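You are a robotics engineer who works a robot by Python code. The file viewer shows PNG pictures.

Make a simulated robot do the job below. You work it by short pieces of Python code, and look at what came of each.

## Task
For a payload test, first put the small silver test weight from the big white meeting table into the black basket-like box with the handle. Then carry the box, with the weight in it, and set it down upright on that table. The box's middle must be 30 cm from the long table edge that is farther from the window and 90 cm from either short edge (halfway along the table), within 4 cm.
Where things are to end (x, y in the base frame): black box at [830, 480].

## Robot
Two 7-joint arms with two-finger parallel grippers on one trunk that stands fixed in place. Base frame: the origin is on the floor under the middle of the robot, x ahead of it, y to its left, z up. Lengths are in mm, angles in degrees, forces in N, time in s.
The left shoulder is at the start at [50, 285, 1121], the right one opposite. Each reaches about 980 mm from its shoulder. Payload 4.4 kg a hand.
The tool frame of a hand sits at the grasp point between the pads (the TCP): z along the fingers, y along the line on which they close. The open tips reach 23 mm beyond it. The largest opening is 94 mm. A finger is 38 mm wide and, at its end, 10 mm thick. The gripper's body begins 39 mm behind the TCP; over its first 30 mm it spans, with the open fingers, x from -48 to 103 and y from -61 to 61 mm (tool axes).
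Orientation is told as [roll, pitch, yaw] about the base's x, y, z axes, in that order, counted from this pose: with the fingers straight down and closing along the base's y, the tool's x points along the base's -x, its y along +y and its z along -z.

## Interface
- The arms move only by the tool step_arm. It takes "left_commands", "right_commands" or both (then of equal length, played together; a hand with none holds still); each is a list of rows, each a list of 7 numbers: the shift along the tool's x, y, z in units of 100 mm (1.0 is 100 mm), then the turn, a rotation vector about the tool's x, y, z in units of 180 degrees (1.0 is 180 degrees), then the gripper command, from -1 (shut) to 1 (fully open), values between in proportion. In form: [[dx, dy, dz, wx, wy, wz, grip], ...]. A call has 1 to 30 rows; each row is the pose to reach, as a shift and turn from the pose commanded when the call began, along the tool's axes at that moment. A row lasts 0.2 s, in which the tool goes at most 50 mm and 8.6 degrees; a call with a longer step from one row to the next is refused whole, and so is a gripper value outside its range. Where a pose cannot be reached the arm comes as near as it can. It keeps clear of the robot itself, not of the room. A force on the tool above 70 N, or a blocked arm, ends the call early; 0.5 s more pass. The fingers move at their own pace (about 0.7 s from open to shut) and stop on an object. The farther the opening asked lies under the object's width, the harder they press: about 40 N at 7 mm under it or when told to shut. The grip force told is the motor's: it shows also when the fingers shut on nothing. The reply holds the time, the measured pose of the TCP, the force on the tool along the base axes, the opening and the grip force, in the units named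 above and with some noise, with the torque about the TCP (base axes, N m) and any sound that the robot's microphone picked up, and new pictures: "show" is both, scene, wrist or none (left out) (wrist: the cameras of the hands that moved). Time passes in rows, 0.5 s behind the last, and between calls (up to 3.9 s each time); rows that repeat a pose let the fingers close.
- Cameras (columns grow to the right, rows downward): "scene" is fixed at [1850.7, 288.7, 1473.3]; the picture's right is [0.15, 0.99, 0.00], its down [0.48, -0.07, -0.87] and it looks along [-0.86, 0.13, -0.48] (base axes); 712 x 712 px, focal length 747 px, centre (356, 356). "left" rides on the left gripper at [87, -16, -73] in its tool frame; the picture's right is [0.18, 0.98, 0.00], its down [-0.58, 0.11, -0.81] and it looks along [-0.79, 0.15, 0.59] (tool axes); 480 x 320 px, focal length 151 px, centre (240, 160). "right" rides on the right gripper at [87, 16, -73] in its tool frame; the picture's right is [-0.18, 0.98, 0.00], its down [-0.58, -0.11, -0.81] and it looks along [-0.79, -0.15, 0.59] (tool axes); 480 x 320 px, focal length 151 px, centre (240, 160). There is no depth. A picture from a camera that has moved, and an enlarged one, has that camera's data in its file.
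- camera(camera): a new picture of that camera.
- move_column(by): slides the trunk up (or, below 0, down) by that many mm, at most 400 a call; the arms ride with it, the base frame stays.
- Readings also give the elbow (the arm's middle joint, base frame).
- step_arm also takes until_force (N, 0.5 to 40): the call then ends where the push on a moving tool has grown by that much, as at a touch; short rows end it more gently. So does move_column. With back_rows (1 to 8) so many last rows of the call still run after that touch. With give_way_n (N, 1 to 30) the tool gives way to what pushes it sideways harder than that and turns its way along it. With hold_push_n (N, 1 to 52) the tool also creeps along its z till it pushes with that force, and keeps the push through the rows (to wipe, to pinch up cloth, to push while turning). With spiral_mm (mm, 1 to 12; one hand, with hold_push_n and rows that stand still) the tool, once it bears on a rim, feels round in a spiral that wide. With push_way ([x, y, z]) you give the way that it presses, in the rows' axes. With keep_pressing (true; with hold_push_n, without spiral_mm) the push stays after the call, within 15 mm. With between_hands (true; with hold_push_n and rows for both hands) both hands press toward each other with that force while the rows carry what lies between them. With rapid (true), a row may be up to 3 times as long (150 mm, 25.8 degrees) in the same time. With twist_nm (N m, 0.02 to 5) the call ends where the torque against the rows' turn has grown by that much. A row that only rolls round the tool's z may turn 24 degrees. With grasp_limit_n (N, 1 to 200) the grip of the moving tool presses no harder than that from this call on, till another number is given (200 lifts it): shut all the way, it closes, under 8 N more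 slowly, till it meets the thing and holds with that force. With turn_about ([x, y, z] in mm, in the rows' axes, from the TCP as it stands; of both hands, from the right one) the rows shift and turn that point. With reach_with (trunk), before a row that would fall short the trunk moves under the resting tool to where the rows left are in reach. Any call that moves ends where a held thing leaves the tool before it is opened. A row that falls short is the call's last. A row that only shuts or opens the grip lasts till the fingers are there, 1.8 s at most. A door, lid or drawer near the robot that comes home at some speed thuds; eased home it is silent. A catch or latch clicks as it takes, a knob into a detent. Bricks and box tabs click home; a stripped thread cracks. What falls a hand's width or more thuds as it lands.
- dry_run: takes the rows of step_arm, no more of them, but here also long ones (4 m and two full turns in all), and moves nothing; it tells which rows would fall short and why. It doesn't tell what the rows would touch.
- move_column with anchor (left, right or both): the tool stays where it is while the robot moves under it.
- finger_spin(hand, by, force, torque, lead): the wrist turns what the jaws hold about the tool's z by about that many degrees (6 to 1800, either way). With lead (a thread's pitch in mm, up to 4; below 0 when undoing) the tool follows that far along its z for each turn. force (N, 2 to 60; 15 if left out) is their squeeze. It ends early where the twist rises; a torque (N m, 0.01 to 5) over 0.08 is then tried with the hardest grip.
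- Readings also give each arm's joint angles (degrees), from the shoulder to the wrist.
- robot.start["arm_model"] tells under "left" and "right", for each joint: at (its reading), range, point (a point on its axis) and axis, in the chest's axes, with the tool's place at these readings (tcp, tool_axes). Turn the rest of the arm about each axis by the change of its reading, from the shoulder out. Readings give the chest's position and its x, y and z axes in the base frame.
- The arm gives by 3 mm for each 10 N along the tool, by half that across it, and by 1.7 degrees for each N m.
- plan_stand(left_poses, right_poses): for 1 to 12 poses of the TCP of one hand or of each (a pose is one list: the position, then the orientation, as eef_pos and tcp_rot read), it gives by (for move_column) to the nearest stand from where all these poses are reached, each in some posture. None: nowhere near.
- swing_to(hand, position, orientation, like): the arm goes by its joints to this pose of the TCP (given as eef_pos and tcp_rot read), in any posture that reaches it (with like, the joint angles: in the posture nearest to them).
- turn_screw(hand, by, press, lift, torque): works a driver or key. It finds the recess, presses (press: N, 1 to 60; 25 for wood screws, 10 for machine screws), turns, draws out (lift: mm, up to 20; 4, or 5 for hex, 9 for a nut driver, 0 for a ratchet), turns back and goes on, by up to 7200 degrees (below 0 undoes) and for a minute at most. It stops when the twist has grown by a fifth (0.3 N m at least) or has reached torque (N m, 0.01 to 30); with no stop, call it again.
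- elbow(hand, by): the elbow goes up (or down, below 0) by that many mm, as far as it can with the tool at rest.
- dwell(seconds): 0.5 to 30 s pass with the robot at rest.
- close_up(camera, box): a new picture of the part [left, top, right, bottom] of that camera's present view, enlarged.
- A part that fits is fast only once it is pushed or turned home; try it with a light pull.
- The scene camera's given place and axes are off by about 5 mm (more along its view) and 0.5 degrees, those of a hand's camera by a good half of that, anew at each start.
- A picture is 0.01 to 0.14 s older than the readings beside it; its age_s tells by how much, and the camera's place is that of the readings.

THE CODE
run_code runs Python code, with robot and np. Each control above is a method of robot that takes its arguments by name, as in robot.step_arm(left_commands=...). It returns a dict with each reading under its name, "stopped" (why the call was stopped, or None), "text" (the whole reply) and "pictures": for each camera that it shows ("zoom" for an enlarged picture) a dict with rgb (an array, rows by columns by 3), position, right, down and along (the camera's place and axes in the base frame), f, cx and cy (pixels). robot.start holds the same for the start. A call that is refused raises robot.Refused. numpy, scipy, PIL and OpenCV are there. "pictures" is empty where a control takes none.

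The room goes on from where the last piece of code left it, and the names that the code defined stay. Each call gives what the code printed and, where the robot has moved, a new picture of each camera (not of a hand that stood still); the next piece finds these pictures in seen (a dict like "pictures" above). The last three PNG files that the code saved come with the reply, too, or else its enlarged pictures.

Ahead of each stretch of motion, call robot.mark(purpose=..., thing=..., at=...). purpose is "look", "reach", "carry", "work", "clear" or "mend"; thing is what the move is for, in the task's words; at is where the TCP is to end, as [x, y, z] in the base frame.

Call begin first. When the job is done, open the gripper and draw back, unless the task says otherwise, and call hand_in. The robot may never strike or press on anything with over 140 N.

Request:
begin()

```text
The code runs in /workdir/runs/start0.
time: 0.0
left_eef_pos: [384.7, 428.6, 1212.7]
left_tcp_rot: [0.0, 0.0, 0.0]
left_contact_force: [0.2, -0.4, 0.7]
left_torque: [0.0, -0.02, 0.01]
left_opening: 93.6
left_grasp_force: 0.2
left_joint angles: [131.6, 76.8, -95.0, 120.1, 117.8, -115.2, 49.2]
left_elbow: [136.4, 687.8, 1195.7]
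right_eef_pos: [510.3, 16.1, 1231.8]
right_tcp_rot: [0.0, -0.1, 0.0]
right_contact_force: [-0.2, 0.7, 0.8]
right_torque: [-0.05, 0.0, 0.0]
right_opening: 94.0
right_grasp_force: 0.0
right_joint angles: [102.6, 10.0, -66.7, 88.7, -76.9, 115.2, -95.8]
right_elbow: [454.7, -342.6, 1222.1]
trunk travel left (down, up): [-200.0, 363.0]
chest position: [0.2, -0.7, 1121.0]
chest axes: [[1.0, 0.0, 0.0], [0.0, 1.0, 0.0], [0.0, 0.0, 1.0]]
at 0 s; pictures: scene, right, left
```

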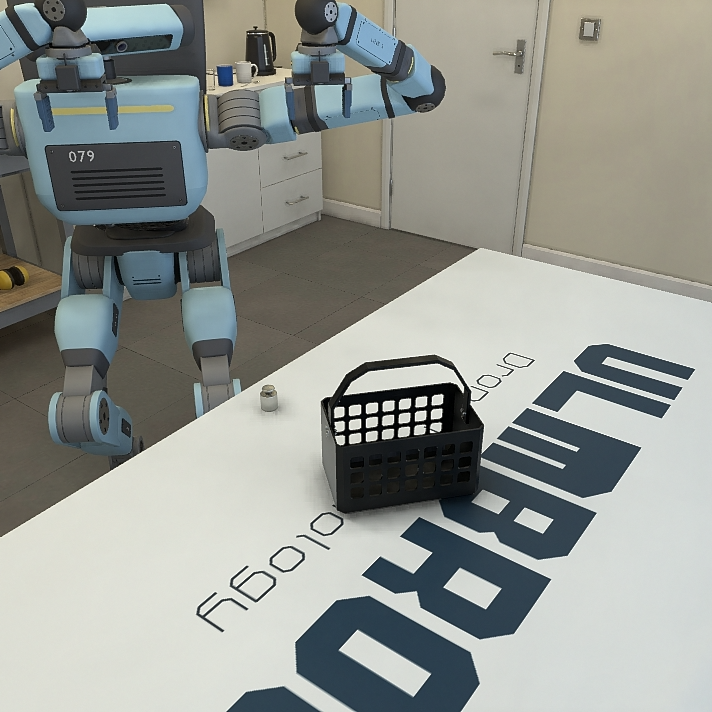

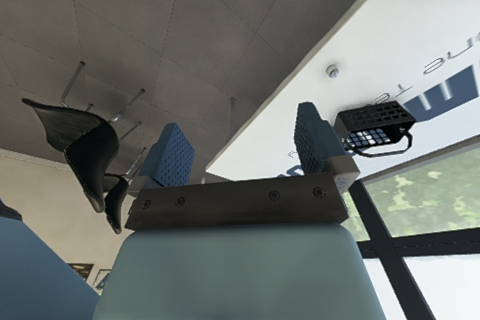

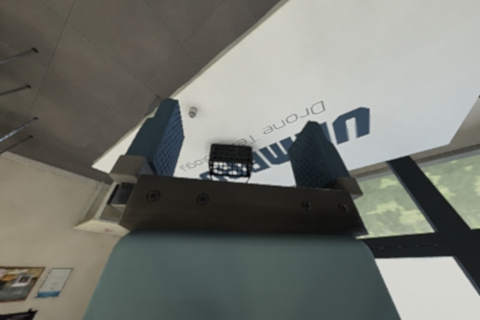

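```python
import numpy as np
from PIL import Image
S=robot.start
print(S.keys())
for k,p in S['pictures'].items():
    print(k,{a:(np.round(b,4).tolist() if a!='rgb' else b.shape) for a,b in p.items() if not isinstance(b,str)})
print(S['arm_model'])
z1=robot.close_up(camera='scene',box=[300,335,500,535])
z2=robot.close_up(camera='scene',box=[228,358,308,438])
for n,z in (('z1',z1),('z2',z2)):
    p=z['pictures']['zoom']; print({a:(np.round(b,4).tolist() if a!='rgb' else b.shape) for a,b in p.items() if not isinstance(b,str)})
    Image.fromarray(p['rgb']).save(n+'.png')
```

```text
dict_keys(['stopped', 'text', 'time', 'left_eef_pos', 'left_tcp_rot', 'left_contact_force', 'left_torque', 'left_opening', 'left_grasp_force', 'left_joint angles', 'left_elbow', 'right_eef_pos', 'right_tcp_rot', 'right_contact_force', 'right_torque', 'right_opening', 'right_grasp_force', 'right_joint angles', 'right_elbow', 'trunk travel left (down, up)', 'chest position', 'chest axes', 'pictures', 'arm_model'])
scene {'position': [1850.7, 288.7, 1473.3], 'right': [0.1528, 0.9883, 0.0], 'down': [0.479, -0.0741, -0.8747], 'along': [-0.8644, 0.1337, -0.4847], 'f': 746.7, 'cx': 356.0, 'cy': 356.0, 'age_s': 0.118, 'rgb': (712, 712, 3)}
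right {'position': [423.6, 33.3, 1304.4], 'right': [0.1831, 0.9831, 0.0005], 'down': [0.581, -0.1086, 0.8066], 'along': [0.793, -0.1474, -0.591], 'f': 150.8, 'cx': 240.0, 'cy': 160.0, 'age_s': 0.12, 'rgb': (320, 480, 3)}
left {'position': [296.4, 413.0, 1288.0], 'right': [-0.1839, 0.9829, 0.0005], 'down': [0.582, 0.1085, 0.8059], 'along': [0.7921, 0.1485, -0.5921], 'f': 150.8, 'cx': 240.0, 'cy': 160.0, 'age_s': 0.107, 'rgb': (320, 480, 3)}
{'left': {'at': [131.63, 76.77, -94.96, 120.11, 117.81, -115.17, 49.24], 'range': [[-66.0, 170.0], [-23.0, 147.0], [-147.0, 147.0], [2.0, 144.0], [-164.0, 164.0], [-115.0, 115.0], [-172.0, 172.0]], 'point': [[50.0, 209.4, 0.0], [50.0, 285.0, 0.0], [71.6, 407.7, 19.2], [137.5, 689.3, 75.5], [223.9, 616.1, 138.3], [384.7, 429.6, 254.0], [384.7, 429.6, 199.0]], 'axis': [[0.0, -1.0, 0.0], [-0.6643, 0.0, 0.7474], [-0.1711, -0.9735, -0.152], [0.599, 0.0198, -0.8005], [-0.5909, 0.6855, -0.4252], [-0.7574, -0.6529, 0.0], [0.0, -0.0001, 1.0]], 'slides': [False, False, False, False, False, False, False], 'tcp': [384.7, 429.6, 92.0], 'tool_axes': [[-1.0, 0.0, 0.0], [0.0, 1.0, 0.0001], [0.0, 0.0001, -1.0]]}, 'right': {'at': [102.63, 10.0, -66.73, 88.67, -76.88, 115.16, -95.82], 'range': [[-66.0, 170.0], [-23.0, 147.0], [-147.0, 147.0], [2.0, 144.0], [-164.0, 164.0], [-115.0, 115.0], [-172.0, 172.0]], 'point': [[50.0, -209.4, 0.0], [50.0, -285.0, 0.0], [171.1, -306.9, 27.1], [455.0, -339.8, 98.9], [485.9, -228.5, 157.4], [510.8, 16.5, 273.1], [510.8, 16.5, 218.1]], 'axis': [[0.0, -1.0, 0.0], [0.2187, 0.0, -0.9758], [0.961, -0.1736, 0.2153], [-0.2678, -0.389, 0.8814], [0.0916, 0.9004, 0.4252], [-0.9949, 0.1012, 0.0], [0.0, 0.0001, -1.0]], 'slides': [False, False, False, False, False, False, False], 'tcp': [510.8, 16.5, 111.1], 'tool_axes': [[-1.0, -0.0001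, 0.0], [-0.0001, 1.0, 0.0001], [0.0, 0.0001, -1.0]]}}
{'position': [1850.7, 288.7, 1473.3], 'right': [0.1528, 0.9883, 0.0], 'down': [0.479, -0.0741, -0.8747], 'along': [-0.8644, 0.1337, -0.4847], 'f': 2658.4, 'cx': 199.4, 'cy': 74.8, 'age_s': 0.118, 'rgb': (712, 712, 3)}
{'position': [1850.7, 288.7, 1473.3], 'right': [0.1528, 0.9883, 0.0], 'down': [0.479, -0.0741, -0.8747], 'along': [-0.8644, 0.1337, -0.4847], 'f': 6645.9, 'cx': 1139.2, 'cy': -17.8, 'age_s': 0.118, 'rgb': (712, 712, 3)}
at 0 s; pictures: z1.png, z2.png
```

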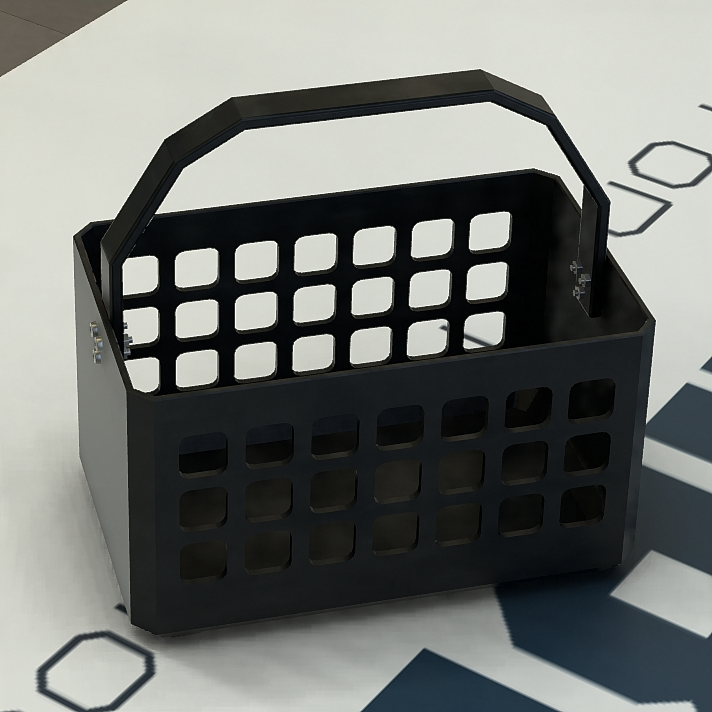

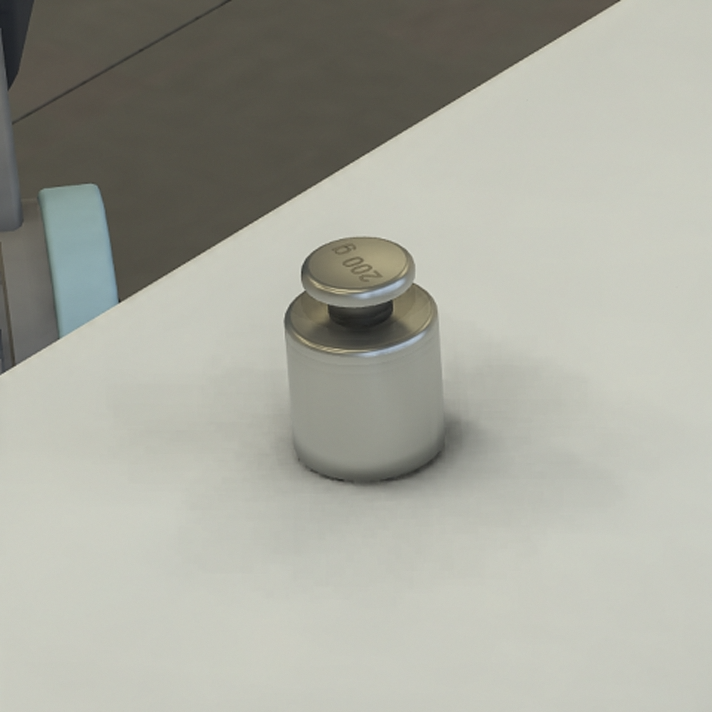

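```python
def save(z,n):
    p=z['pictures']['zoom']; Image.fromarray(p['rgb']).save(n+'.png'); return p
P1=z1['pictures']['zoom'];P2=z2['pictures']['zoom']
PR=save(robot.close_up(camera='right',box=[305,50,425,170]),'zr')
PL=save(robot.close_up(camera='left',box=[170,90,270,190]),'zl')
PLa=save(robot.close_up(camera='left',box=[60,0,480,220]),'zla')
for p in (PR,PL,PLa): print({a:(np.round(b,4).tolist() if a!='rgb' else b.shape) for a,b in p.items() if not isinstance(b,str)})
```

```text
{'position': [423.6, 33.3, 1304.4], 'right': [0.1831, 0.9831, 0.0005], 'down': [0.581, -0.1086, 0.8066], 'along': [0.793, -0.1474, -0.591], 'f': 402.2, 'cx': -93.3, 'cy': 293.3, 'age_s': 0.12, 'rgb': (320, 480, 3)}
{'position': [296.4, 413.0, 1288.0], 'right': [-0.1839, 0.9829, 0.0005], 'down': [0.582, 0.1085, 0.8059], 'along': [0.7921, 0.1485, -0.5921], 'f': 482.7, 'cx': 304.0, 'cy': 224.0, 'age_s': 0.107, 'rgb': (320, 480, 3)}
{'position': [296.4, 413.0, 1288.0], 'right': [-0.1839, 0.9829, 0.0005], 'down': [0.582, 0.1085, 0.8059], 'along': [0.7921, 0.1485, -0.5921], 'f': 172.4, 'cx': 205.7, 'cy': 182.9, 'age_s': 0.107, 'rgb': (320, 480, 3)}
at 0 s; pictures: zr.png, zl.png, zla.png
```

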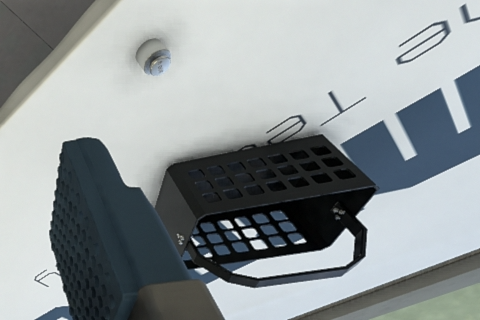

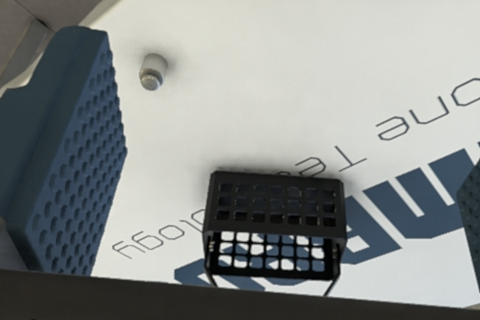

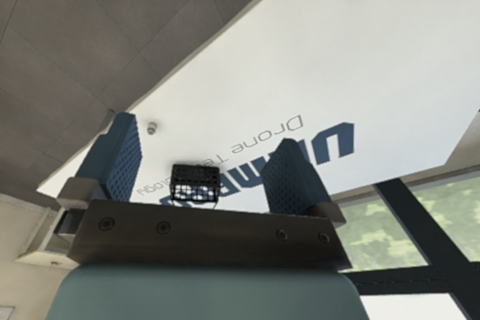

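```python
def ray(p,u,v):
    d=np.array(p['along'])+np.array(p['right'])*(u-p['cx'])/p['f']+np.array(p['down'])*(v-p['cy'])/p['f']
    return np.array(p['position'],float),d/np.linalg.norm(d)
def tri(*obs):
    A=np.zeros((3,3));b=np.zeros(3);R=[ray(*o) for o in obs]
    for o,d in R:
        M=np.eye(3)-np.outer(d,d);A+=M;b+=M@o
    x=np.linalg.solve(A,b)
    return np.round(x,1),[round(float(np.linalg.norm(np.cross(x-o,d))),1) for o,d in R]
def onz(p,u,v,z):
    o,d=ray(p,u,v);return np.round(o+d*(z-o[2])/d[2],1)
def proj(p,X):
    d=np.array(X,float)-np.array(p['position']);z=d@np.array(p['along'])
    return np.round([p['cx']+p['f']*(d@np.array(p['right']))/z,p['cy']+p['f']*(d@np.array(p['down']))/z],1)
print('knob',tri((P2,358,264),(PR,160,65),(PL,151,82)))
print('knob',tri((P2,358,264),(PR,160,65)),tri((P2,358,264),(PL,151,82)),tri((PR,160,65),(PL,151,82)))
PS=S['pictures']['scene']
def big(p,n,s=2):
    im=Image.fromarray(p['rgb']);im.resize((im.width*s,im.height*s),Image.LANCZOS).save(n+'.png')
PR2=robot.close_up(camera='right',box=[326,90,422,165])['pictures']['zoom'];big(PR2,'a')
PL2=robot.close_up(camera='left',box=[192,131,272,185])['pictures']['zoom'];big(PL2,'b')
```

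```text
knob (array([710.4, 300.3, 783.3]), [7.5, 1.9, 5.9])
knob (array([711.9, 303.8, 781.9]), [4.3, 4.3]) (array([709.2, 301.2, 783.8]), [6.6, 6.6]) (array([707.5, 295.5, 787.7]), [1.1, 1.1])
at 0 s; pictures: a.png, b.png
```

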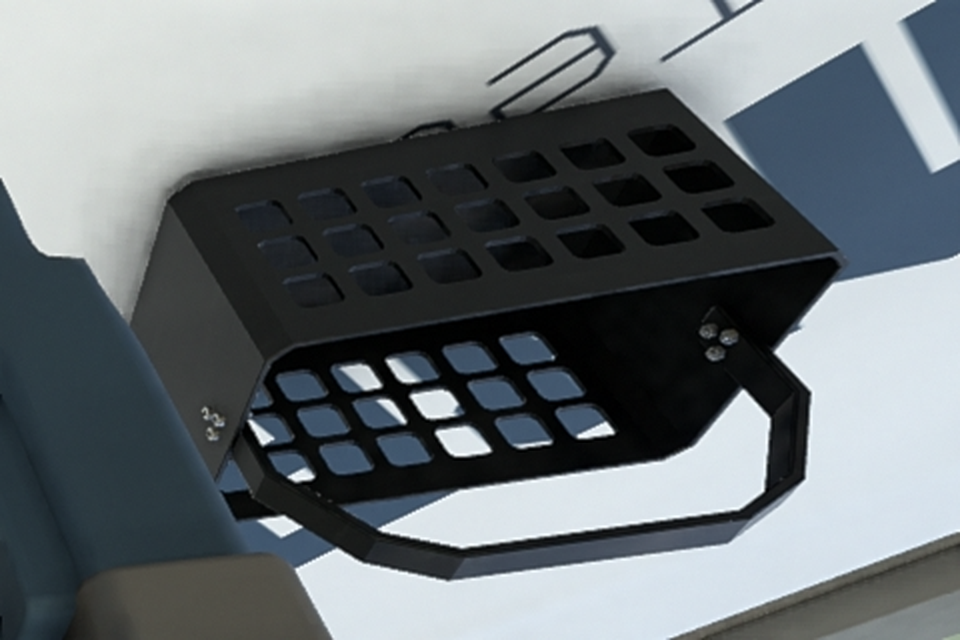

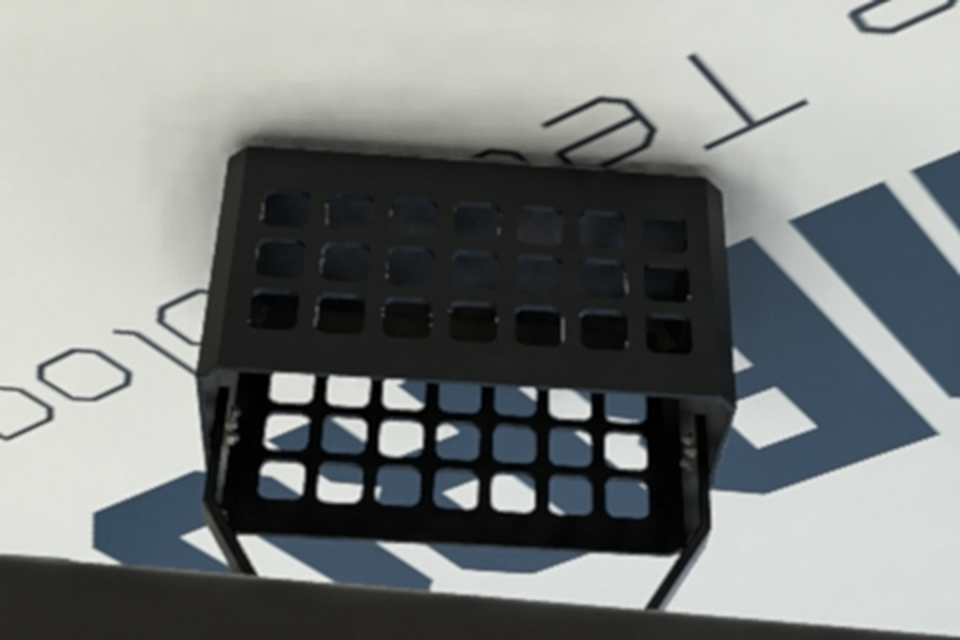

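```python
h=lambda p,u,v:(p,u/2,v/2)
print('A1',tri((P1,75,236),h(PR2,265,362),h(PL2,197,376)))
print('A2',tri((P1,88,224),h(PR2,281,346),h(PL2,217,367)))
print('B1',tri((P1,534,169),h(PR2,838,252),h(PL2,722,395)))
print('B2',tri((P1,559,176),h(PR2,847,262),h(PL2,737,408)))
print('C1',tri((P1,655,320),h(PR2,695,447)))
print('C2',tri((P1,641,334),h(PR2,668,458)))
print('bottom A2',tri(h(PR2,190,180),h(PL2,246,148)))
print('bottom B1',tri(h(PR2,667,89),h(PL2,708,178)))
print('H1 near',tri((P1,243,118),h(PR2,450,580)),'H2 near',tri((P1,494,91),h(PR2,745,535)))
print('H1 far',tri((P1,232,97),h(PR2,461,555)),'H2 far',tri((P1,481,70),h(PR2,737,518)))
PSR=S['pictures']['right'];PSL=S['pictures']['left']
for z in (740,745,750):
    print(z,'table',onz(PS,480,248,z),onz(PS,0,537,z),onz(PS,711,301,z),'wbottom front',onz(P2,368,481,z), 'box bottom',onz(P1,132,622,z),onz(P1,156,636,z),onz(P1,622,568,z))
```

```text
A1 (array([905.7, 376.4, 870. ]), [5.4, 0.6, 4.8])
A2 (array([898.1, 382.7, 869.4]), [5.7, 2.6, 3.4])
B1 (array([881.5, 586.3, 869.6]), [1.4, 0.8, 2.1])
B2 (array([889.2, 595. , 869.4]), [1.9, 0.5, 2.2])
C1 (array([1004.7,  604.5,  871.1]), [0.2, 0.2])
C2 (array([1012. ,  596.7,  870.4]), [0.6, 0.6])
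bottom A2 (array([888.2, 378.6, 759.3]), [0.2, 0.2])
bottom B1 (array([876.6, 582.6, 755.5]), [1.2, 1.2])
H1 near (array([968.8, 441.4, 957.4]), [1.1, 1.1]) H2 near (array([956.3, 547. , 955.9]), [1.9, 1.9])
H1 far (array([951.4, 439.3, 956.5]), [2.0, 2.0]) H2 far (array([945.2, 541.8, 956.4]), [2.1, 2.1])
740 table [ -8.8 920.4 740. ] [986.5 -85.4 740. ] [ 407.7 1351.3  740. ] wbottom front [723.2 306.6 740. ] box bottom [1001.6  391.7  740. ] [1011.8  400.4  740. ] [999.2 602.7 740. ]
745 table [  3.8 916.1 745. ] [992.3 -82.9 745. ] [ 417.5 1344.1  745. ] wbottom front [730.9 306.5 745. ] box bottom [1007.4  391.   745. ] [1017.5  399.6  745. ] [1005.   600.6  745. ]
750 table [ 16.5 911.7 750. ] [998.2 -80.3 750. ] [ 427.3 1336.8  750. ] wbottom front [738.6 306.4 750. ] box bottom [1013.2  390.3  750. ] [1023.2  398.8  750. ] [1010.8  598.4  750. ]
at 0 s; pictures: none, as the robot has not moved
```

```python
G1=save(robot.close_up(camera='scene',box=[250,0,390,140]),'g1')
G2=save(robot.close_up(camera='scene',box=[0,0,150,150]),'g2')
for X in ([384.7,428.6,1212.7],[384.7,428.6,1251.7],[384.7,428.6,1189.7],[384.7+48,428.6-61,1251.7],[384.7+48,428.6+61,1251.7],[384.7+48,428.6+61,1281.7]): print(X,proj(G1,X))
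for X in ([510.3,16.1,1231.8],[510.3,16.1,1270.8],[510.3,16.1,1208.8],[510.3+48,16.1-61,1270.8],[510.3+48,16.1+61,1270.8],[510.3+48,16.1+61,1300.8]): print(X,proj(G2,X))
```

```text
[384.7, 428.6, 1212.7] [308.5 507.3]
[384.7, 428.6, 1251.7] [305.4 396.6]
[384.7, 428.6, 1189.7] [310.3 571.2]
[432.7, 367.6, 1251.7] [147.1 422.1]
[432.7, 489.6, 1251.7] [488.5 413.5]
[432.7, 489.6, 1281.7] [488.  324.4]
[510.3, 16.1, 1231.8] [333.4 515.4]
[510.3, 16.1, 1270.8] [312.4 398.1]
[510.3, 16.1, 1208.8] [345.5 582.9]
[558.3, -44.9, 1270.8] [ 93.7 426.6]
[558.3, 77.1, 1270.8] [475.7 417. ]
[558.3, 77.1, 1300.8] [460.6 321.9]
at 0 s; pictures: g1.png, g2.png
```

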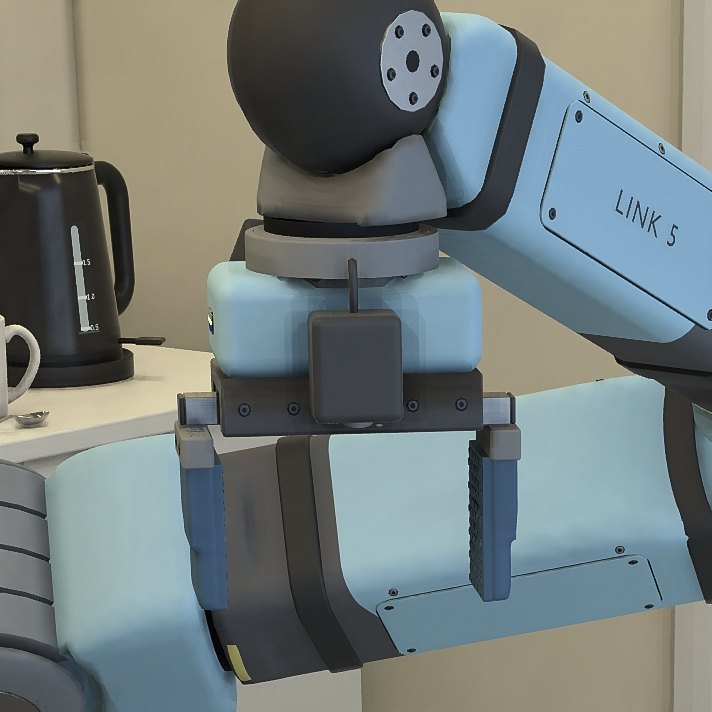

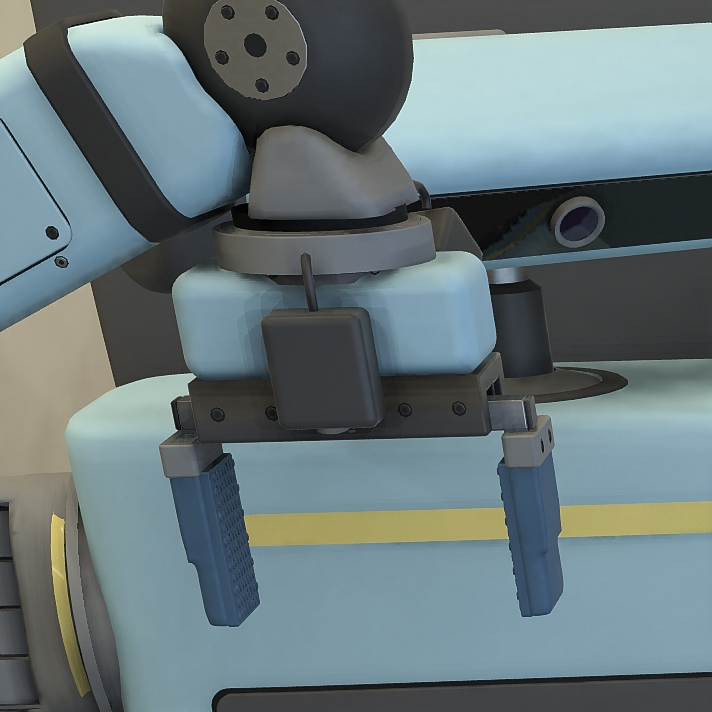

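```python
from scipy.spatial.transform import Rotation as Rot
R0=np.array([[-1,0,0],[0,1,0],[0,0,-1.]])
def rpy2R(r): return Rot.from_euler('xyz',r,degrees=True).as_matrix()@R0
def R2rpy(R): return Rot.from_matrix(R@R0.T).as_euler('xyz',degrees=True)
F1=robot.close_up(camera='left',box=[70,80,250,260])['pictures']['zoom'];big(F1,'a')
F2=robot.close_up(camera='left',box=[240,90,420,270])['pictures']['zoom'];big(F2,'b')
F3=robot.camera(camera='left')['pictures']['left'];big(F3,'c')
for p in (F1,F2,F3): print({a:(np.round(b,4).tolist() if a!='rgb' else b.shape) for a,b in p.items() if not isinstance(b,str)})
```

```text
{'position': [296.4, 413.0, 1288.0], 'right': [-0.1839, 0.9829, 0.0005], 'down': [0.582, 0.1085, 0.8059], 'along': [0.7921, 0.1485, -0.5921], 'f': 268.1, 'cx': 382.2, 'cy': 142.2, 'age_s': 0.107, 'rgb': (320, 480, 3)}
{'position': [296.4, 413.0, 1288.0], 'right': [-0.1839, 0.9829, 0.0005], 'down': [0.582, 0.1085, 0.8059], 'along': [0.7921, 0.1485, -0.5921], 'f': 268.1, 'cx': 80.0, 'cy': 124.4, 'age_s': 0.107, 'rgb': (320, 480, 3)}
{'position': [296.4, 413.0, 1288.0], 'right': [-0.1839, 0.9829, 0.0005], 'down': [0.582, 0.1085, 0.8059], 'along': [0.7921, 0.1485, -0.5921], 'f': 150.8, 'cx': 240.0, 'cy': 160.0, 'age_s': 0.107, 'rgb': (320, 480, 3)}
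at 0 s; pictures: a.png, b.png, c.png
```

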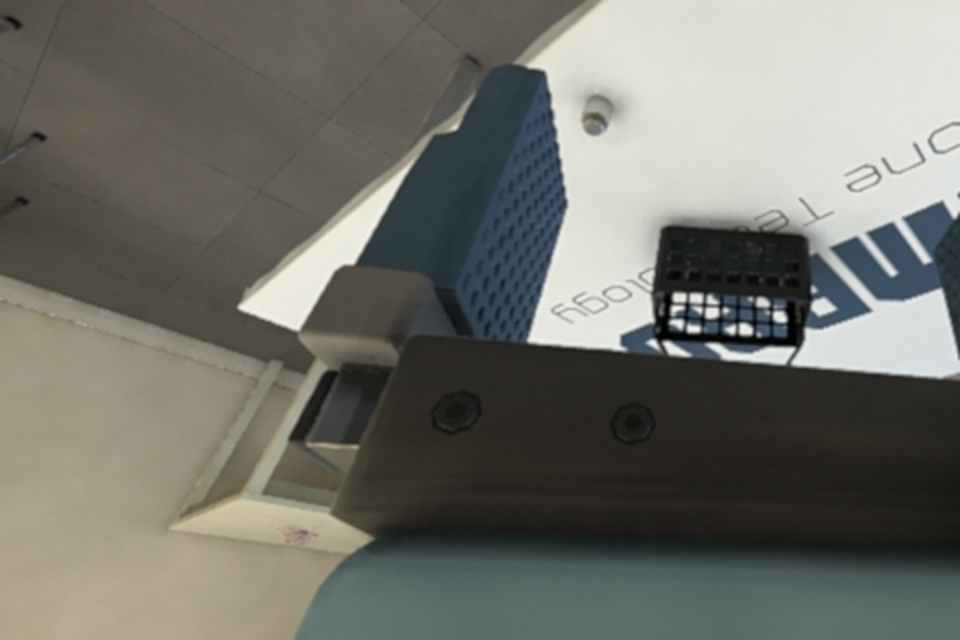

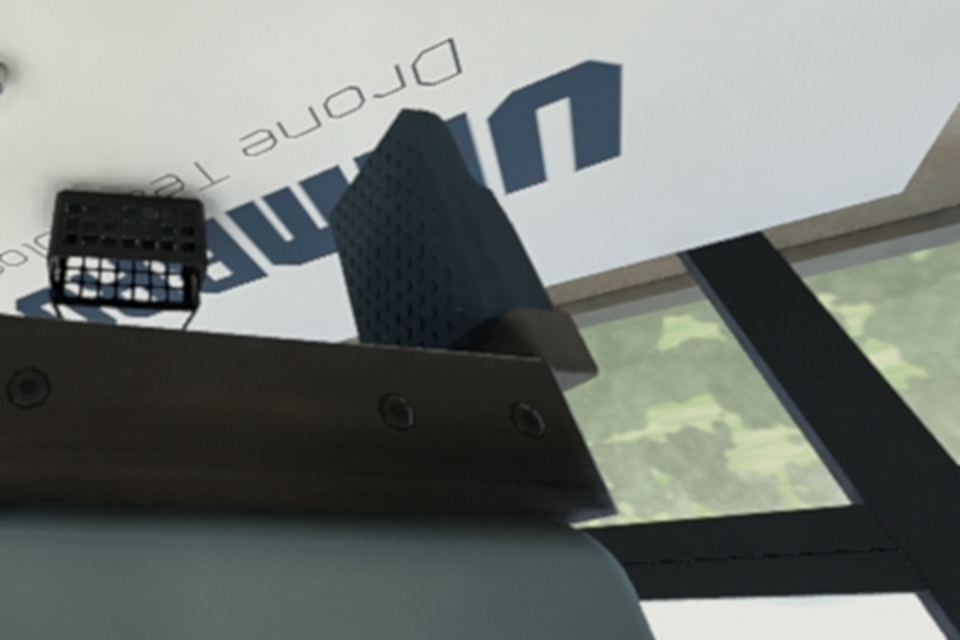

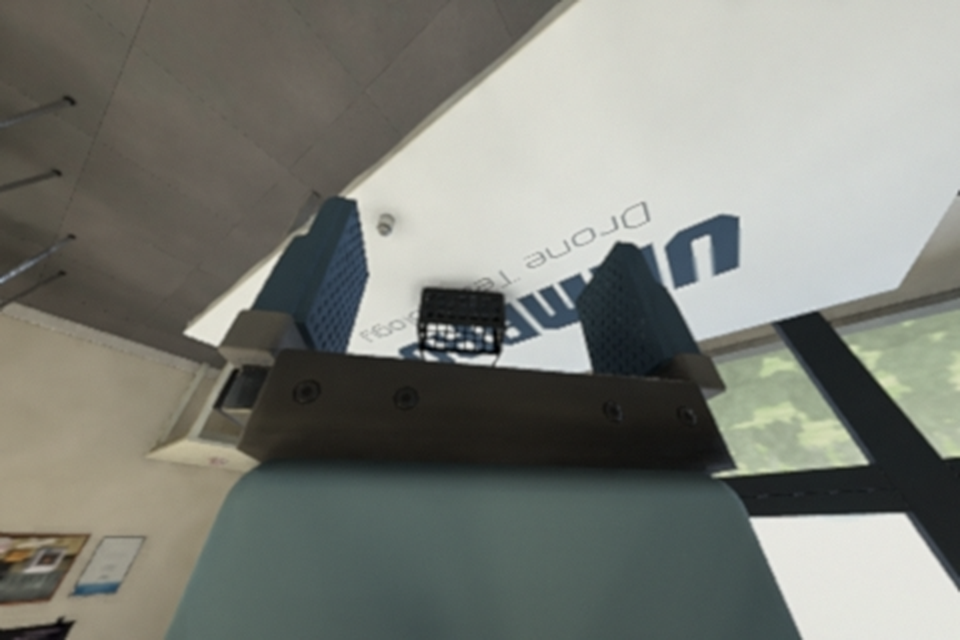

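```python
T0=np.array(S['left_eef_pos']);RL0=rpy2R(S['left_tcp_rot'])
def tool_hit(p,u,v,ax,val,T=T0,R=RL0):
    o,d=ray(p,u/2,v/2);o=R.T@(o-T);d=R.T@d
    return np.round(o+d*(val-o[ax])/d[ax],1)
print('finger -y pad outline')
for uv in [(543,70),(568,205),(528,342),(455,290),(505,64)]: print(uv,tool_hit(F1,*uv,1,-47))
print('finger +y pad outline')
for uv in [(403,110),(330,215),(360,342),(480,320)]: print(uv,tool_hit(F2,*uv,1,47))
print('rail front corners z=-39',tool_hit(F1,410,336,2,-39),tool_hit(F2,543,358,2,-39))
print('rail at y=48',tool_hit(F1,410,336,1,-48),tool_hit(F2,543,358,1,48),tool_hit(F1,330,513,1,-48),tool_hit(F2,617,514,1,48))
print('body y=50',tool_hit(F3,240,480,1,-49),tool_hit(F3,735,490,1,49),tool_hit(F3,166,639,1,-49),tool_hit(F3,806,639,1,49))
print('body front edge',tool_hit(F3,480,470,2,-60))
for z in (740,745,750):
    print(z,'corners',onz(F1,238/2,305/2,z),onz(F2,902/2,192/2,z),'edge',onz(F1,603/2,0,z),onz(F1,525/2,67/2,z),onz(F1,425/2,148/2,z), 'short',onz(F2,959/2,103/2,z),'far',onz(F2,553/2,288/2,z))
    print('  right cam',onz(PSR,205,171,z),onz(PSR,364,0,z),onz(PSR,298,71,z))
```

```text
finger -y pad outline
(543, 70) [ 22.  -47.   20.2]
(568, 205) [-18.4 -47.   22.9]
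(528, 342) [-19.2 -47.  -17.2]
(455, 290) [ 20.3 -47.  -31.4]
(505, 64) [ 34.1 -47.    2.7]
finger +y pad outline
(403, 110) [26.6 47.  13.3]
(330, 215) [-8.  47.  13.5]
(360, 342) [ -8.4  47.  -22.3]
(480, 320) [ 24.9  47.  -34.8]
rail front corners z=-39 [ 19.9 -50.2 -39. ] [ 22.1  58.5 -39. ]
rail at y=48 [ 24.3 -48.  -41.3] [ 31.5  48.  -44.1] [ 24.2 -48.  -61.9] [ 31.8  48.  -63.5]
body y=50 [ 16.  -49.  -65.7] [ 28.4  49.  -66.8] [ 18.  -49.  -86.7] [ 29.4  49.  -88. ]
body front edge [  1.8   0.6 -60. ]
740 corners [1267.3 -379.6  740. ] [ 681.8 1625.3  740. ] edge [585.9 302.9 740. ] [677.  213.7 740. ] [819.   68.5 740. ] short [ 539.7 1483.7  740. ] far [1016.2 1314.8  740. ]
  right cam [1264.3 -373.3  740. ] [551.2 336.2 740. ] [699.  189.3 740. ]
745 corners [1258.4 -372.3  745. ] [ 678.3 1614.2  745. ] edge [583.3 303.9 745. ] [673.5 215.5 745. ] [814.2  71.7 745. ] short [ 537.5 1474.   745. ] far [1009.6 1306.6  745. ]
  right cam [1256.9 -369.7  745. ] [550.1 333.5 745. ] [696.5 187.9 745. ]
750 corners [1249.5 -365.1  750. ] [ 674.8 1603.2  750. ] edge [580.7 304.9 750. ] [670.  217.3 750. ] [809.5  74.8 750. ] short [ 535.2 1464.2  750. ] far [1003.1 1298.4  750. ]
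  right cam [1249.4 -366.1  750. ] [549.  330.8 750. ] [694.1 186.5 750. ]
at 0 s; pictures: none, as the robot has not moved
```

```python
Q1=robot.close_up(camera='scene',box=[450,330,710,590])['pictures']['zoom'];Image.fromarray(Q1['rgb']).save('a.png')
Q2=robot.close_up(camera='right',box=[330,20,480,120])['pictures']['zoom'];big(Q2,'b')
Q3=robot.close_up(camera='right',box=[120,85,360,245])['pictures']['zoom'];big(Q3,'c')
```

```text
at 0 s; pictures: a.png, b.png, c.png
```

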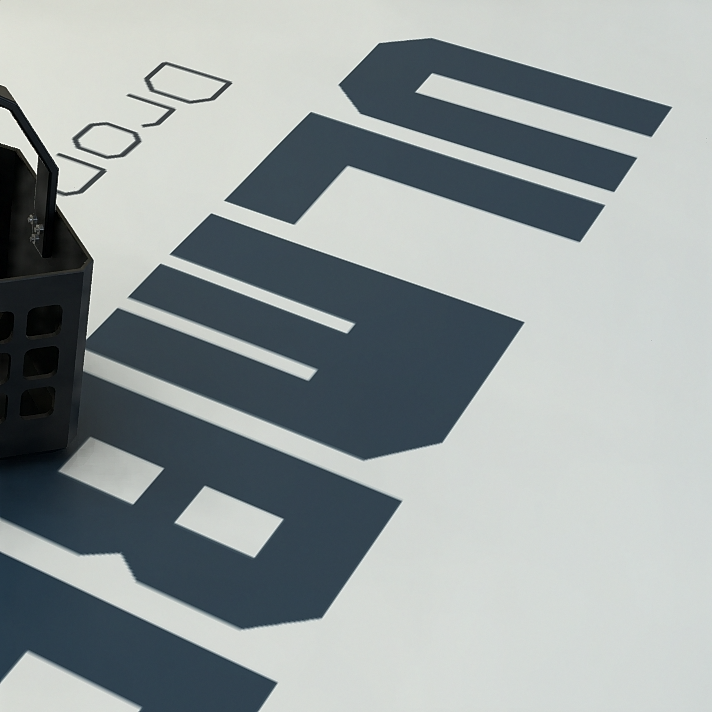

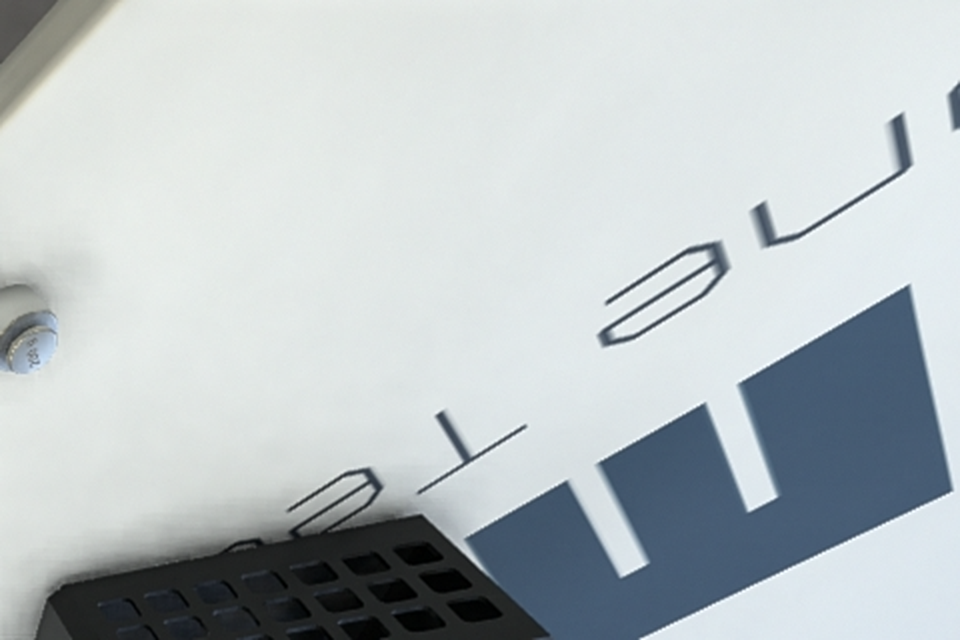

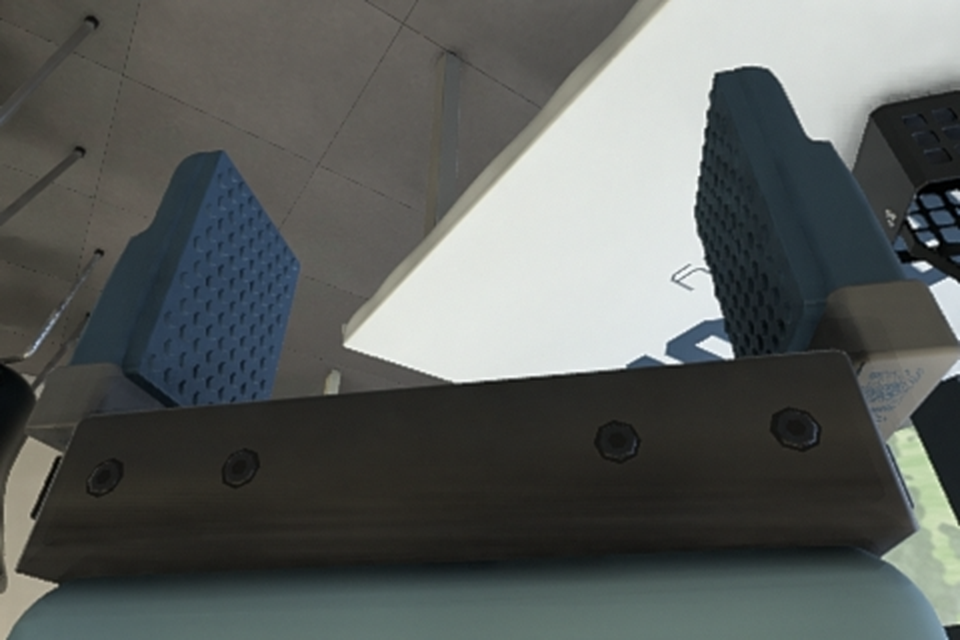

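```python
from scipy.optimize import least_squares
TR0=np.array(S['right_eef_pos']);RR0=rpy2R(S['right_tcp_rot'])
def camR(p): 
    M=np.array([p['right'],p['down'],p['along']],float).T
    return Rot.from_matrix(M).as_matrix()
def corr(p,c):
    M=camR(p);q=dict(p);q['position']=np.array(p['position'],float)+M@c[:3]
    M2=M@Rot.from_rotvec(np.radians(c[3:])).as_matrix();q['right'],q['down'],q['along']=M2.T;return q
def prj(p,X):
    d=np.array(X,float)-p['position'];z=d@p['along']
    return np.array([p['cx']+p['f']*(d@p['right'])/z,p['cy']+p['f']*(d@p['down'])/z])
s=lambda p,u,v,sg=1.5:('s',p,u,v,sg)
r=lambda p,u,v,sg=1.0:('r',p,u/2,v/2,sg)
l=lambda p,u,v,sg=1.0:('l',p,u/2,v/2,sg)
free={'knob':[s(P2,358,264,3),r(Q2,31,351),l(PL,302,164)],
'A1':[s(P1,75,236),r(PR2,265,362,2),l(PL2,197,376,2)],'A2':[s(P1,88,224),r(PR2,281,346,2),l(PL2,217,367,2)],
'B1':[s(P1,534,169),r(PR2,838,252,2),l(PL2,722,395,2)],'B2':[s(P1,559,176),r(PR2,847,262,2),l(PL2,737,408,2)],
'C1':[s(P1,655,320),r(PR2,695,447,2)],'C2':[s(P1,641,334),r(PR2,668,458,2)],
'bA':[r(PR2,190,180,2),l(PL2,246,148,2)],'bB':[r(PR2,667,89,2),l(PL2,708,178,2)],
'H1n':[s(P1,243,118,3),r(PR2,450,580,3)],'H2n':[s(P1,494,91,3),r(PR2,745,535,3)],
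'H1f':[s(P1,232,97,3),r(PR2,461,555,3)],'H2f':[s(P1,481,70,3),r(PR2,737,518,3)]}
tab={'m1':[s(Q1,211,213),r(Q2,910,284)],'m2':[s(Q1,170,254),r(Q2,738,384)],'m3':[s(Q1,161,264),r(Q2,706,402)],
'm4':[s(Q1,128,297),r(Q2,597,464),l(PL2,912,170)],'m5':[s(Q1,119,308),r(Q2,568,480),l(PL2,885,182)],'m6':[s(Q1,85,346),r(Q2,465,539),l(PL2,790,221)],
'm7':[s(Q1,524,322),r(Q2,953,490)],'m8':[s(Q1,355,324),r(Q2,779,496)],'m9':[s(Q1,309,381),r(Q2,620,578)],
'b1':[s(Q1,402,500),l(PL2,938,433)],'u1':[s(Q1,432,38),l(F2,622,65)],'u2':[s(Q1,672,107),l(F2,621,155)],'u3':[s(Q1,615,191),l(F2,507,193)],'u4':[s(Q1,431,73),l(F2,570,96)],
'tc':[l(F1,238,305,1.5),r(Q3,343,346,1.5)],'T':[r(Q2,468,460),l(PL2,754,124)]}
# hand-fixed marks: g=[a,b,xs,y1,y2,zs]
def handobs(g):
    a,b,xs,y1,y2,zs=g
    L=lambda *x:T0+RL0@np.array(x);Rr=lambda *x:TR0+RR0@np.array(x)
    return [(L(a,-47,b),l(F1,543,70,3)),(L(-a,-47,b),l(F1,568,205,3)),(L(a,47,b),l(F2,403,110,3)),(L(-a,47,b),l(F2,330,215,3)),
    (Rr(a,-47,b),r(Q3,222,151,3)),(Rr(-a,-47,b),r(Q3,299,266,3)),(Rr(a,47,b),r(Q3,715,73,3)),(Rr(-a,47,b),r(Q3,695,208,3)),
    (L(xs,-y2,zs),l(F1,456,412,3)),(L(xs,-y1,zs),l(F1,633,423,3)),(L(xs,y1,zs),l(F2,397,411,3)),(L(xs,y2,zs),l(F2,527,418,3)),
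    (Rr(xs,-y2,zs),r(Q3,104,476,3)),(Rr(xs,-y1,zs),r(Q3,240,467,3)),(Rr(xs,y1,zs),r(Q3,617,441,3)),(Rr(xs,y2,zs),r(Q3,796,428,3)),
    (L(-xs,-y2,zs),s(G1,244,410,3)),(L(-xs,-y1,zs),s(G1,293,408,3)),(L(-xs,y1,zs),s(G1,412,405,3)),(L(-xs,y2,zs),s(G1,461,404,3)),
    (Rr(-xs,-y2,zs),s(G2,218,414,3)),(Rr(-xs,-y1,zs),s(G2,272,412,3)),(Rr(-xs,y1,zs),s(G2,404,410,3)),(Rr(-xs,y2,zs),s(G2,459,408,3)),
    (L(-a,-47,b),s(G1,227,608,3)),(L(-a,47,b),s(G1,484,601,3)),(Rr(-a,-47,b),s(G2,236,626,3)),(Rr(-a,47,b),s(G2,522,616,3))]
fk=list(free);tk=list(tab)
def unpack(x):
    C={'s':x[0:6],'l':x[6:12],'r':x[12:18]};g=x[18:24];zt=x[24]
    F=x[25:25+3*len(fk)].reshape(-1,3);Tt=x[25+3*len(fk):].reshape(-1,2);return C,g,zt,F,Tt
def res(x):
    C,g,zt,F,Tt=unpack(x);out=[]
    def ob(X,o): out.extend((prj(corr(o[1],C[o[0]]),X)-np.array(o[2:4]))/o[4])
    for k,X in zip(fk,F):
        for o in free[k]: ob(X,o)
    for k,X in zip(tk,Tt):
        for o in tab[k]: ob([X[0],X[1],zt],o)
    for X,o in handobs(g): ob(X,o)
    out.extend(C['s']/[5,5,9,.5,.5,.5]);out.extend(C['l']/[3,3,4,.4,.4,.4]);out.extend(C['r']/[3,3,4,.4,.4,.4])
    out.extend([(g[0]-18)/1.5,(g[1]-22.5)/0.7])
    return np.array(out)
x0=np.r_[np.zeros(18),[18,22.5,24,22,40,-49],745,np.concatenate([tri(*[o[1:4] for o in free[k]])[0] for k in fk]),np.concatenate([onz(*tab[k][0][1:4],745)[:2] for k in tk])]
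sol=least_squares(res,x0,loss='soft_l1')
C,g,zt,F,Tt=unpack(sol.x)
np.set_printoptions(suppress=True,precision=2,linewidth=160)
print('rms',np.sqrt(np.mean(sol.fun**2)),np.abs(sol.fun).max());print(C,g,zt)
for k,X in zip(fk,F):print(k,X)
print(dict(zip(tk,Tt)))
cov=np.linalg.inv(sol.jac.T@sol.jac);print('sd',np.sqrt(np.diag(cov))[:31])
```

```text
rms 0.47888250346817035 2.178254775208245
{'s': array([-3.51, -5.25, -0.54,  0.14, -0.45, -0.04]), 'l': array([-3.09, -1.13,  7.35, -0.17, -0.07,  0.08]), 'r': array([ 1.23,  0.44, -1.1 ,  0.05, -0.22, -0.07])} [ 18.14  22.49  25.63  21.5   39.23 -48.04] 750.7906674329548
knob [707.15 294.11 791.8 ]
A1 [898.29 370.05 875.85]
A2 [890.05 376.55 876.01]
B1 [873.65 576.29 875.83]
B2 [881.46 585.28 875.83]
C1 [995.97 594.1  875.86]
C2 [1003.16  586.29  874.82]
bA [886.96 376.2  761.86]
bB [873.64 576.83 759.92]
H1n [958.82 431.97 962.3 ]
H2n [947.02 536.08 959.79]
H1f [941.57 430.05 961.98]
H2f [936.18 532.15 962.32]
{'m1': array([777.85, 750.55]), 'm2': array([821.1 , 707.95]), 'm3': array([830.02, 699.17]), 'm4': array([861.91, 667.5 ]), 'm5': array([871.53, 658.55]), 'm6': array([906.35, 624.88]), 'm7': array([921.91, 894.89]), 'm8': array([907.55, 794.19]), 'm9': array([957.97, 744.66]), 'b1': array([1063.86,  753.42]), 'u1': array([570.42, 998.88]), 'u2': array([ 694.02, 1122.21]), 'u3': array([ 792.43, 1024.59]), 'u4': array([620.41, 975.03]), 'tc': array([1251.94, -364.75]), 'T': array([845.8 , 590.68])}
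sd [4.87 4.12 2.65 0.17 0.19 0.1  0.47 0.78 1.05 0.16 0.16 0.16 0.44 0.81 1.06 0.18 0.14 0.14 0.61 0.68 1.07 0.35 0.45 0.91 1.85 1.56 1.14 1.48 2.02 1.61 1.66]
at 0 s; pictures: none, as the robot has not moved
```

```python
PSI=4.7
n_=np.array([np.cos(np.radians(PSI)),np.sin(np.radians(PSI)),0]);e_=np.array([-n_[1],n_[0],0]);BC=np.array([946.5,481.8,0]);ZR=875.8
def B(s,t,z): return BC+s*n_+t*e_+np.array([0,0,z])
def place_pose(th,L,t=-33,clr=30):
    R=rpy2R([0,-th,PSI]);return B(-62,t,ZR)-clr*R[:,0]+L*R[:,2],R
for th in (35,40,45,50):
    for L in (60,70,80,90,100):
        p,R=place_pose(th,L);w=p-162*R[:,2];c=p+R@[18,0,22.5]
        ans=robot.plan_stand(left_poses=[list(p)+list(R2rpy(R))])
        print(th,L,'wrist dist',round(np.hypot(w[0]-50.2,w[1]-284.3),1),'wz',round(w[2]),'corner below rim',round(ZR-c[2],1),ans.get('by'),ans['text'][:90].replace('\n',' '))
```

```text
35 60 wrist dist 818.5 wz 977 corner below rim 60.7 None by: None
35 70 wrist dist 824.2 wz 968 corner below rim 68.9 None by: None
35 80 wrist dist 829.9 wz 960 corner below rim 77.1 None by: None
35 90 wrist dist 835.6 wz 952 corner below rim 85.3 None by: None
35 100 wrist dist 841.4 wz 944 corner below rim 93.5 None by: None
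40 60 wrist dist 809.9 wz 973 corner below rim 55.5 None by: None
40 70 wrist dist 816.3 wz 966 corner below rim 63.1 None by: None
40 80 wrist dist 822.7 wz 958 corner below rim 70.8 None by: None
40 90 wrist dist 829.1 wz 950 corner below rim 78.5 None by: None
40 100 wrist dist 835.5 wz 943 corner below rim 86.1 None by: None
45 60 wrist dist 801.7 wz 969 corner below rim 49.9 None by: None
45 70 wrist dist 808.7 wz 962 corner below rim 56.9 None by: None
45 80 wrist dist 815.7 wz 955 corner below rim 64.0 None by: None
45 90 wrist dist 822.8 wz 948 corner below rim 71.1 None by: None
45 100 wrist dist 829.8 wz 941 corner below rim 78.1 None by: None
50 60 wrist dist 793.8 wz 964 corner below rim 43.8 None by: None
50 70 wrist dist 801.4 wz 958 corner below rim 50.3 None by: None
50 80 wrist dist 809.0 wz 951 corner below rim 56.7 None by: None
50 90 wrist dist 816.6 wz 945 corner below rim 63.1 None by: None
50 100 wrist dist 824.2 wz 939 corner below rim 69.5 None by: None
at 0 s; pictures: scene
```

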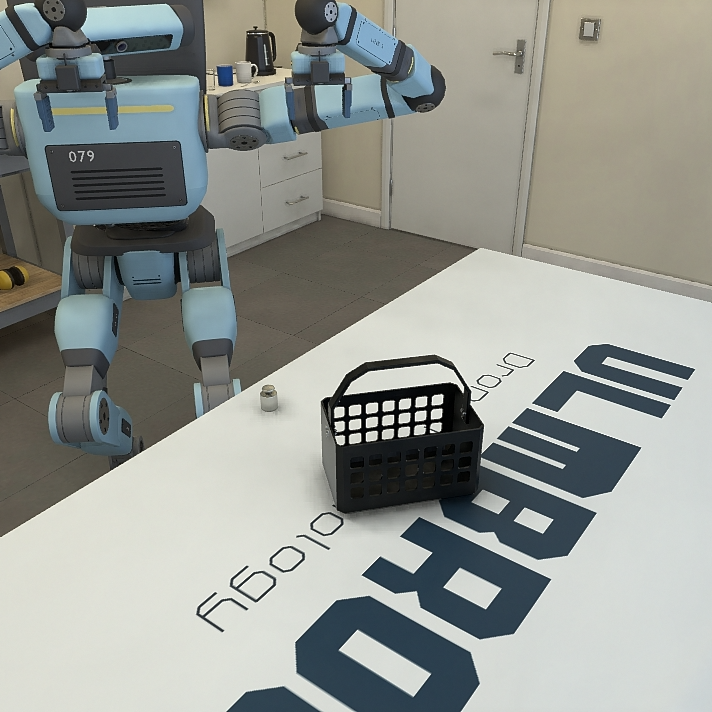

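```python
AM=S['arm_model']['left']
def fk_arm(q,chest=np.array([0.2,-0.7,1121.])):
    R=np.eye(3);t=np.zeros(3);pts=[]
    for i in range(7):
        p=np.array(AM['point'][i]);a=np.array(AM['axis'][i]);a=a/np.linalg.norm(a)
        pts.append(R@p+t+chest)
        Ri=Rot.from_rotvec(a*np.radians(q[i]-AM['at'][i])).as_matrix()
        t=t+R@(p-Ri@p);R=R@Ri
    return R@np.array(AM['tcp'])+t+chest,R@np.array(AM['tool_axes']).T,pts
q=np.array(AM['at'])
for q4 in (2,5,10,15,20,25,30,40):
    qq=q.copy();qq[3]=q4;p,R,pts=fk_arm(qq);print(q4,np.linalg.norm(pts[5]-pts[1]))
def rel_row(p0,R0_,p,R,g):
    return list(R0_.T@(p-p0)/100)+list(Rot.from_matrix(R0_.T@R).as_rotvec()/np.pi)+[g]
for th,L in ((45,80),(45,60),(50,60),(45,30),(45,0)):
    p,R=place_pose(th,L)
    print(th,L,robot.dry_run(left_commands=[rel_row(T0,RL0,p,R,1)])['text'])
    print('  ',robot.plan_stand(left_poses=[[float(v) for v in list(p)+list(R2rpy(R))]])['text'])
```

```text
2 820.6081546361866
5 821.0002009335128
10 820.4040102992657
15 818.2470617327247
20 814.5334684735077
25 809.2703124222287
30 802.4676309359356
40 784.2985007384216
45 80 left hand would fall short: row 1 (row 1: the arm is stretched; short by 12.0 mm and 1.0 degrees; the last pose is in reach with the trunk moved by -100.0 mm; with reach_with the robot looks for a place from which the rows are in reach)
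   by: None
45 60 every row is in reach
   by: None
50 60 every row is in reach
   by: None
45 30 every row is in reach
   by: None
45 0 every row is in reach
   by: -100.0
at 0 s; pictures: scene
```

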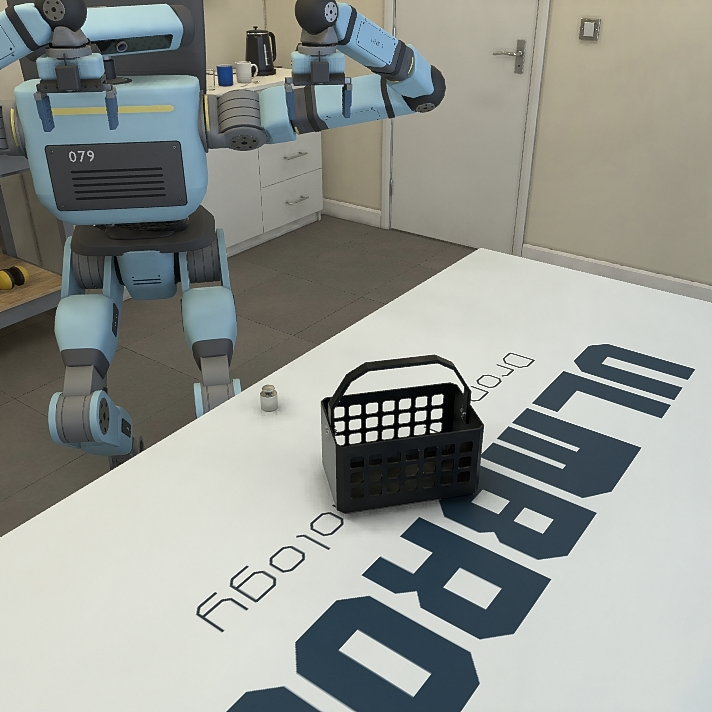

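```python
from scipy.spatial.transform import Slerp
TH=43.0
RG=rpy2R([0,-TH,PSI])
WGT=np.array([707.2,294.1,750.0])
PG=WGT+[0,0,32.7]-RG@np.array([18.1,0,22.5])
PRE=PG+np.array([-18,-1.5,32])
cmd={'p':np.array([384.8,428.8,1212.9]),'R':R0.copy(),'g':1.0}
gw=lambda mm:2*mm/94-1
def ease(u): return u*u*(3-2*u)
def seg(p,R,g,n,p0=None,R_0=None,g0=None,f=ease):
    p0=cmd['p'] if p0 is None else p0;R_0=cmd['R'] if R_0 is None else R_0;g0=cmd['g'] if g0 is None else g0
    sl=Slerp([0,1],Rot.from_matrix([R_0,R]))
    return [(p0+(np.array(p)-p0)*f(i/n),sl(f(i/n)).as_matrix(),g0+(g-g0)*i/n) for i in range(1,n+1)]
def rows(path): return [[float(v) for v in rel_row(cmd['p'],cmd['R'],*w)] for w in path]
def show(a):
    print({k:a[k] for k in a if k.startswith('left') or k in('stopped','time','chest position')})
    for ln in a['text'].split('\n'):
        if not ln.startswith(('left_','right_','time','chest')): print('  >',ln)
def go(path,**kw):
    a=robot.step_arm(left_commands=rows(path),**kw)
    if a['stopped'] is None: cmd.update(p=np.array(path[-1][0]),R=path[-1][1],g=path[-1][2])
    show(a);print('cmd',cmd['p'],R2rpy(cmd['R']));return a
path=seg(PRE+[0,0,165],RG,gw(52),13)
print(PG,PRE,robot.dry_run(left_commands=rows(path))['text'])
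robot.mark(purpose='reach',thing='small silver test weight',at=[float(v) for v in PG])
a=go(path)
```

```text
[705.1  293.93 811.5 ] [687.1  292.43 843.5 ] every row is in reach
{'stopped': None, 'time': 3.0, 'left_eef_pos': [688.8, 293.8, 1005.5], 'left_tcp_rot': [0.2, -43.1, 4.3], 'left_contact_force': [-0.4, 0.5, -0.8], 'left_torque': [-0.01, 0.01, -0.03], 'left_opening': 52.0, 'left_grasp_force': 0.1, 'left_joint angles': [103.4, 49.9, -106.9, 105.7, 55.5, -62.7, 71.8], 'left_elbow': [328.7, 595.2, 1181.9], "left joints allow a turn about the tool's z of": [260.0, -110.0], 'chest position': [0.3, -0.8, 1121.5]}
  > left joints allow a turn about the tool's z of: [260.0, -110.0]
  > trunk travel left (down, up): [-200.0, 363.0]
cmd [ 687.1   292.43 1008.5 ] [ -0.  -43.    4.7]
at 3 s; pictures: scene, left
```

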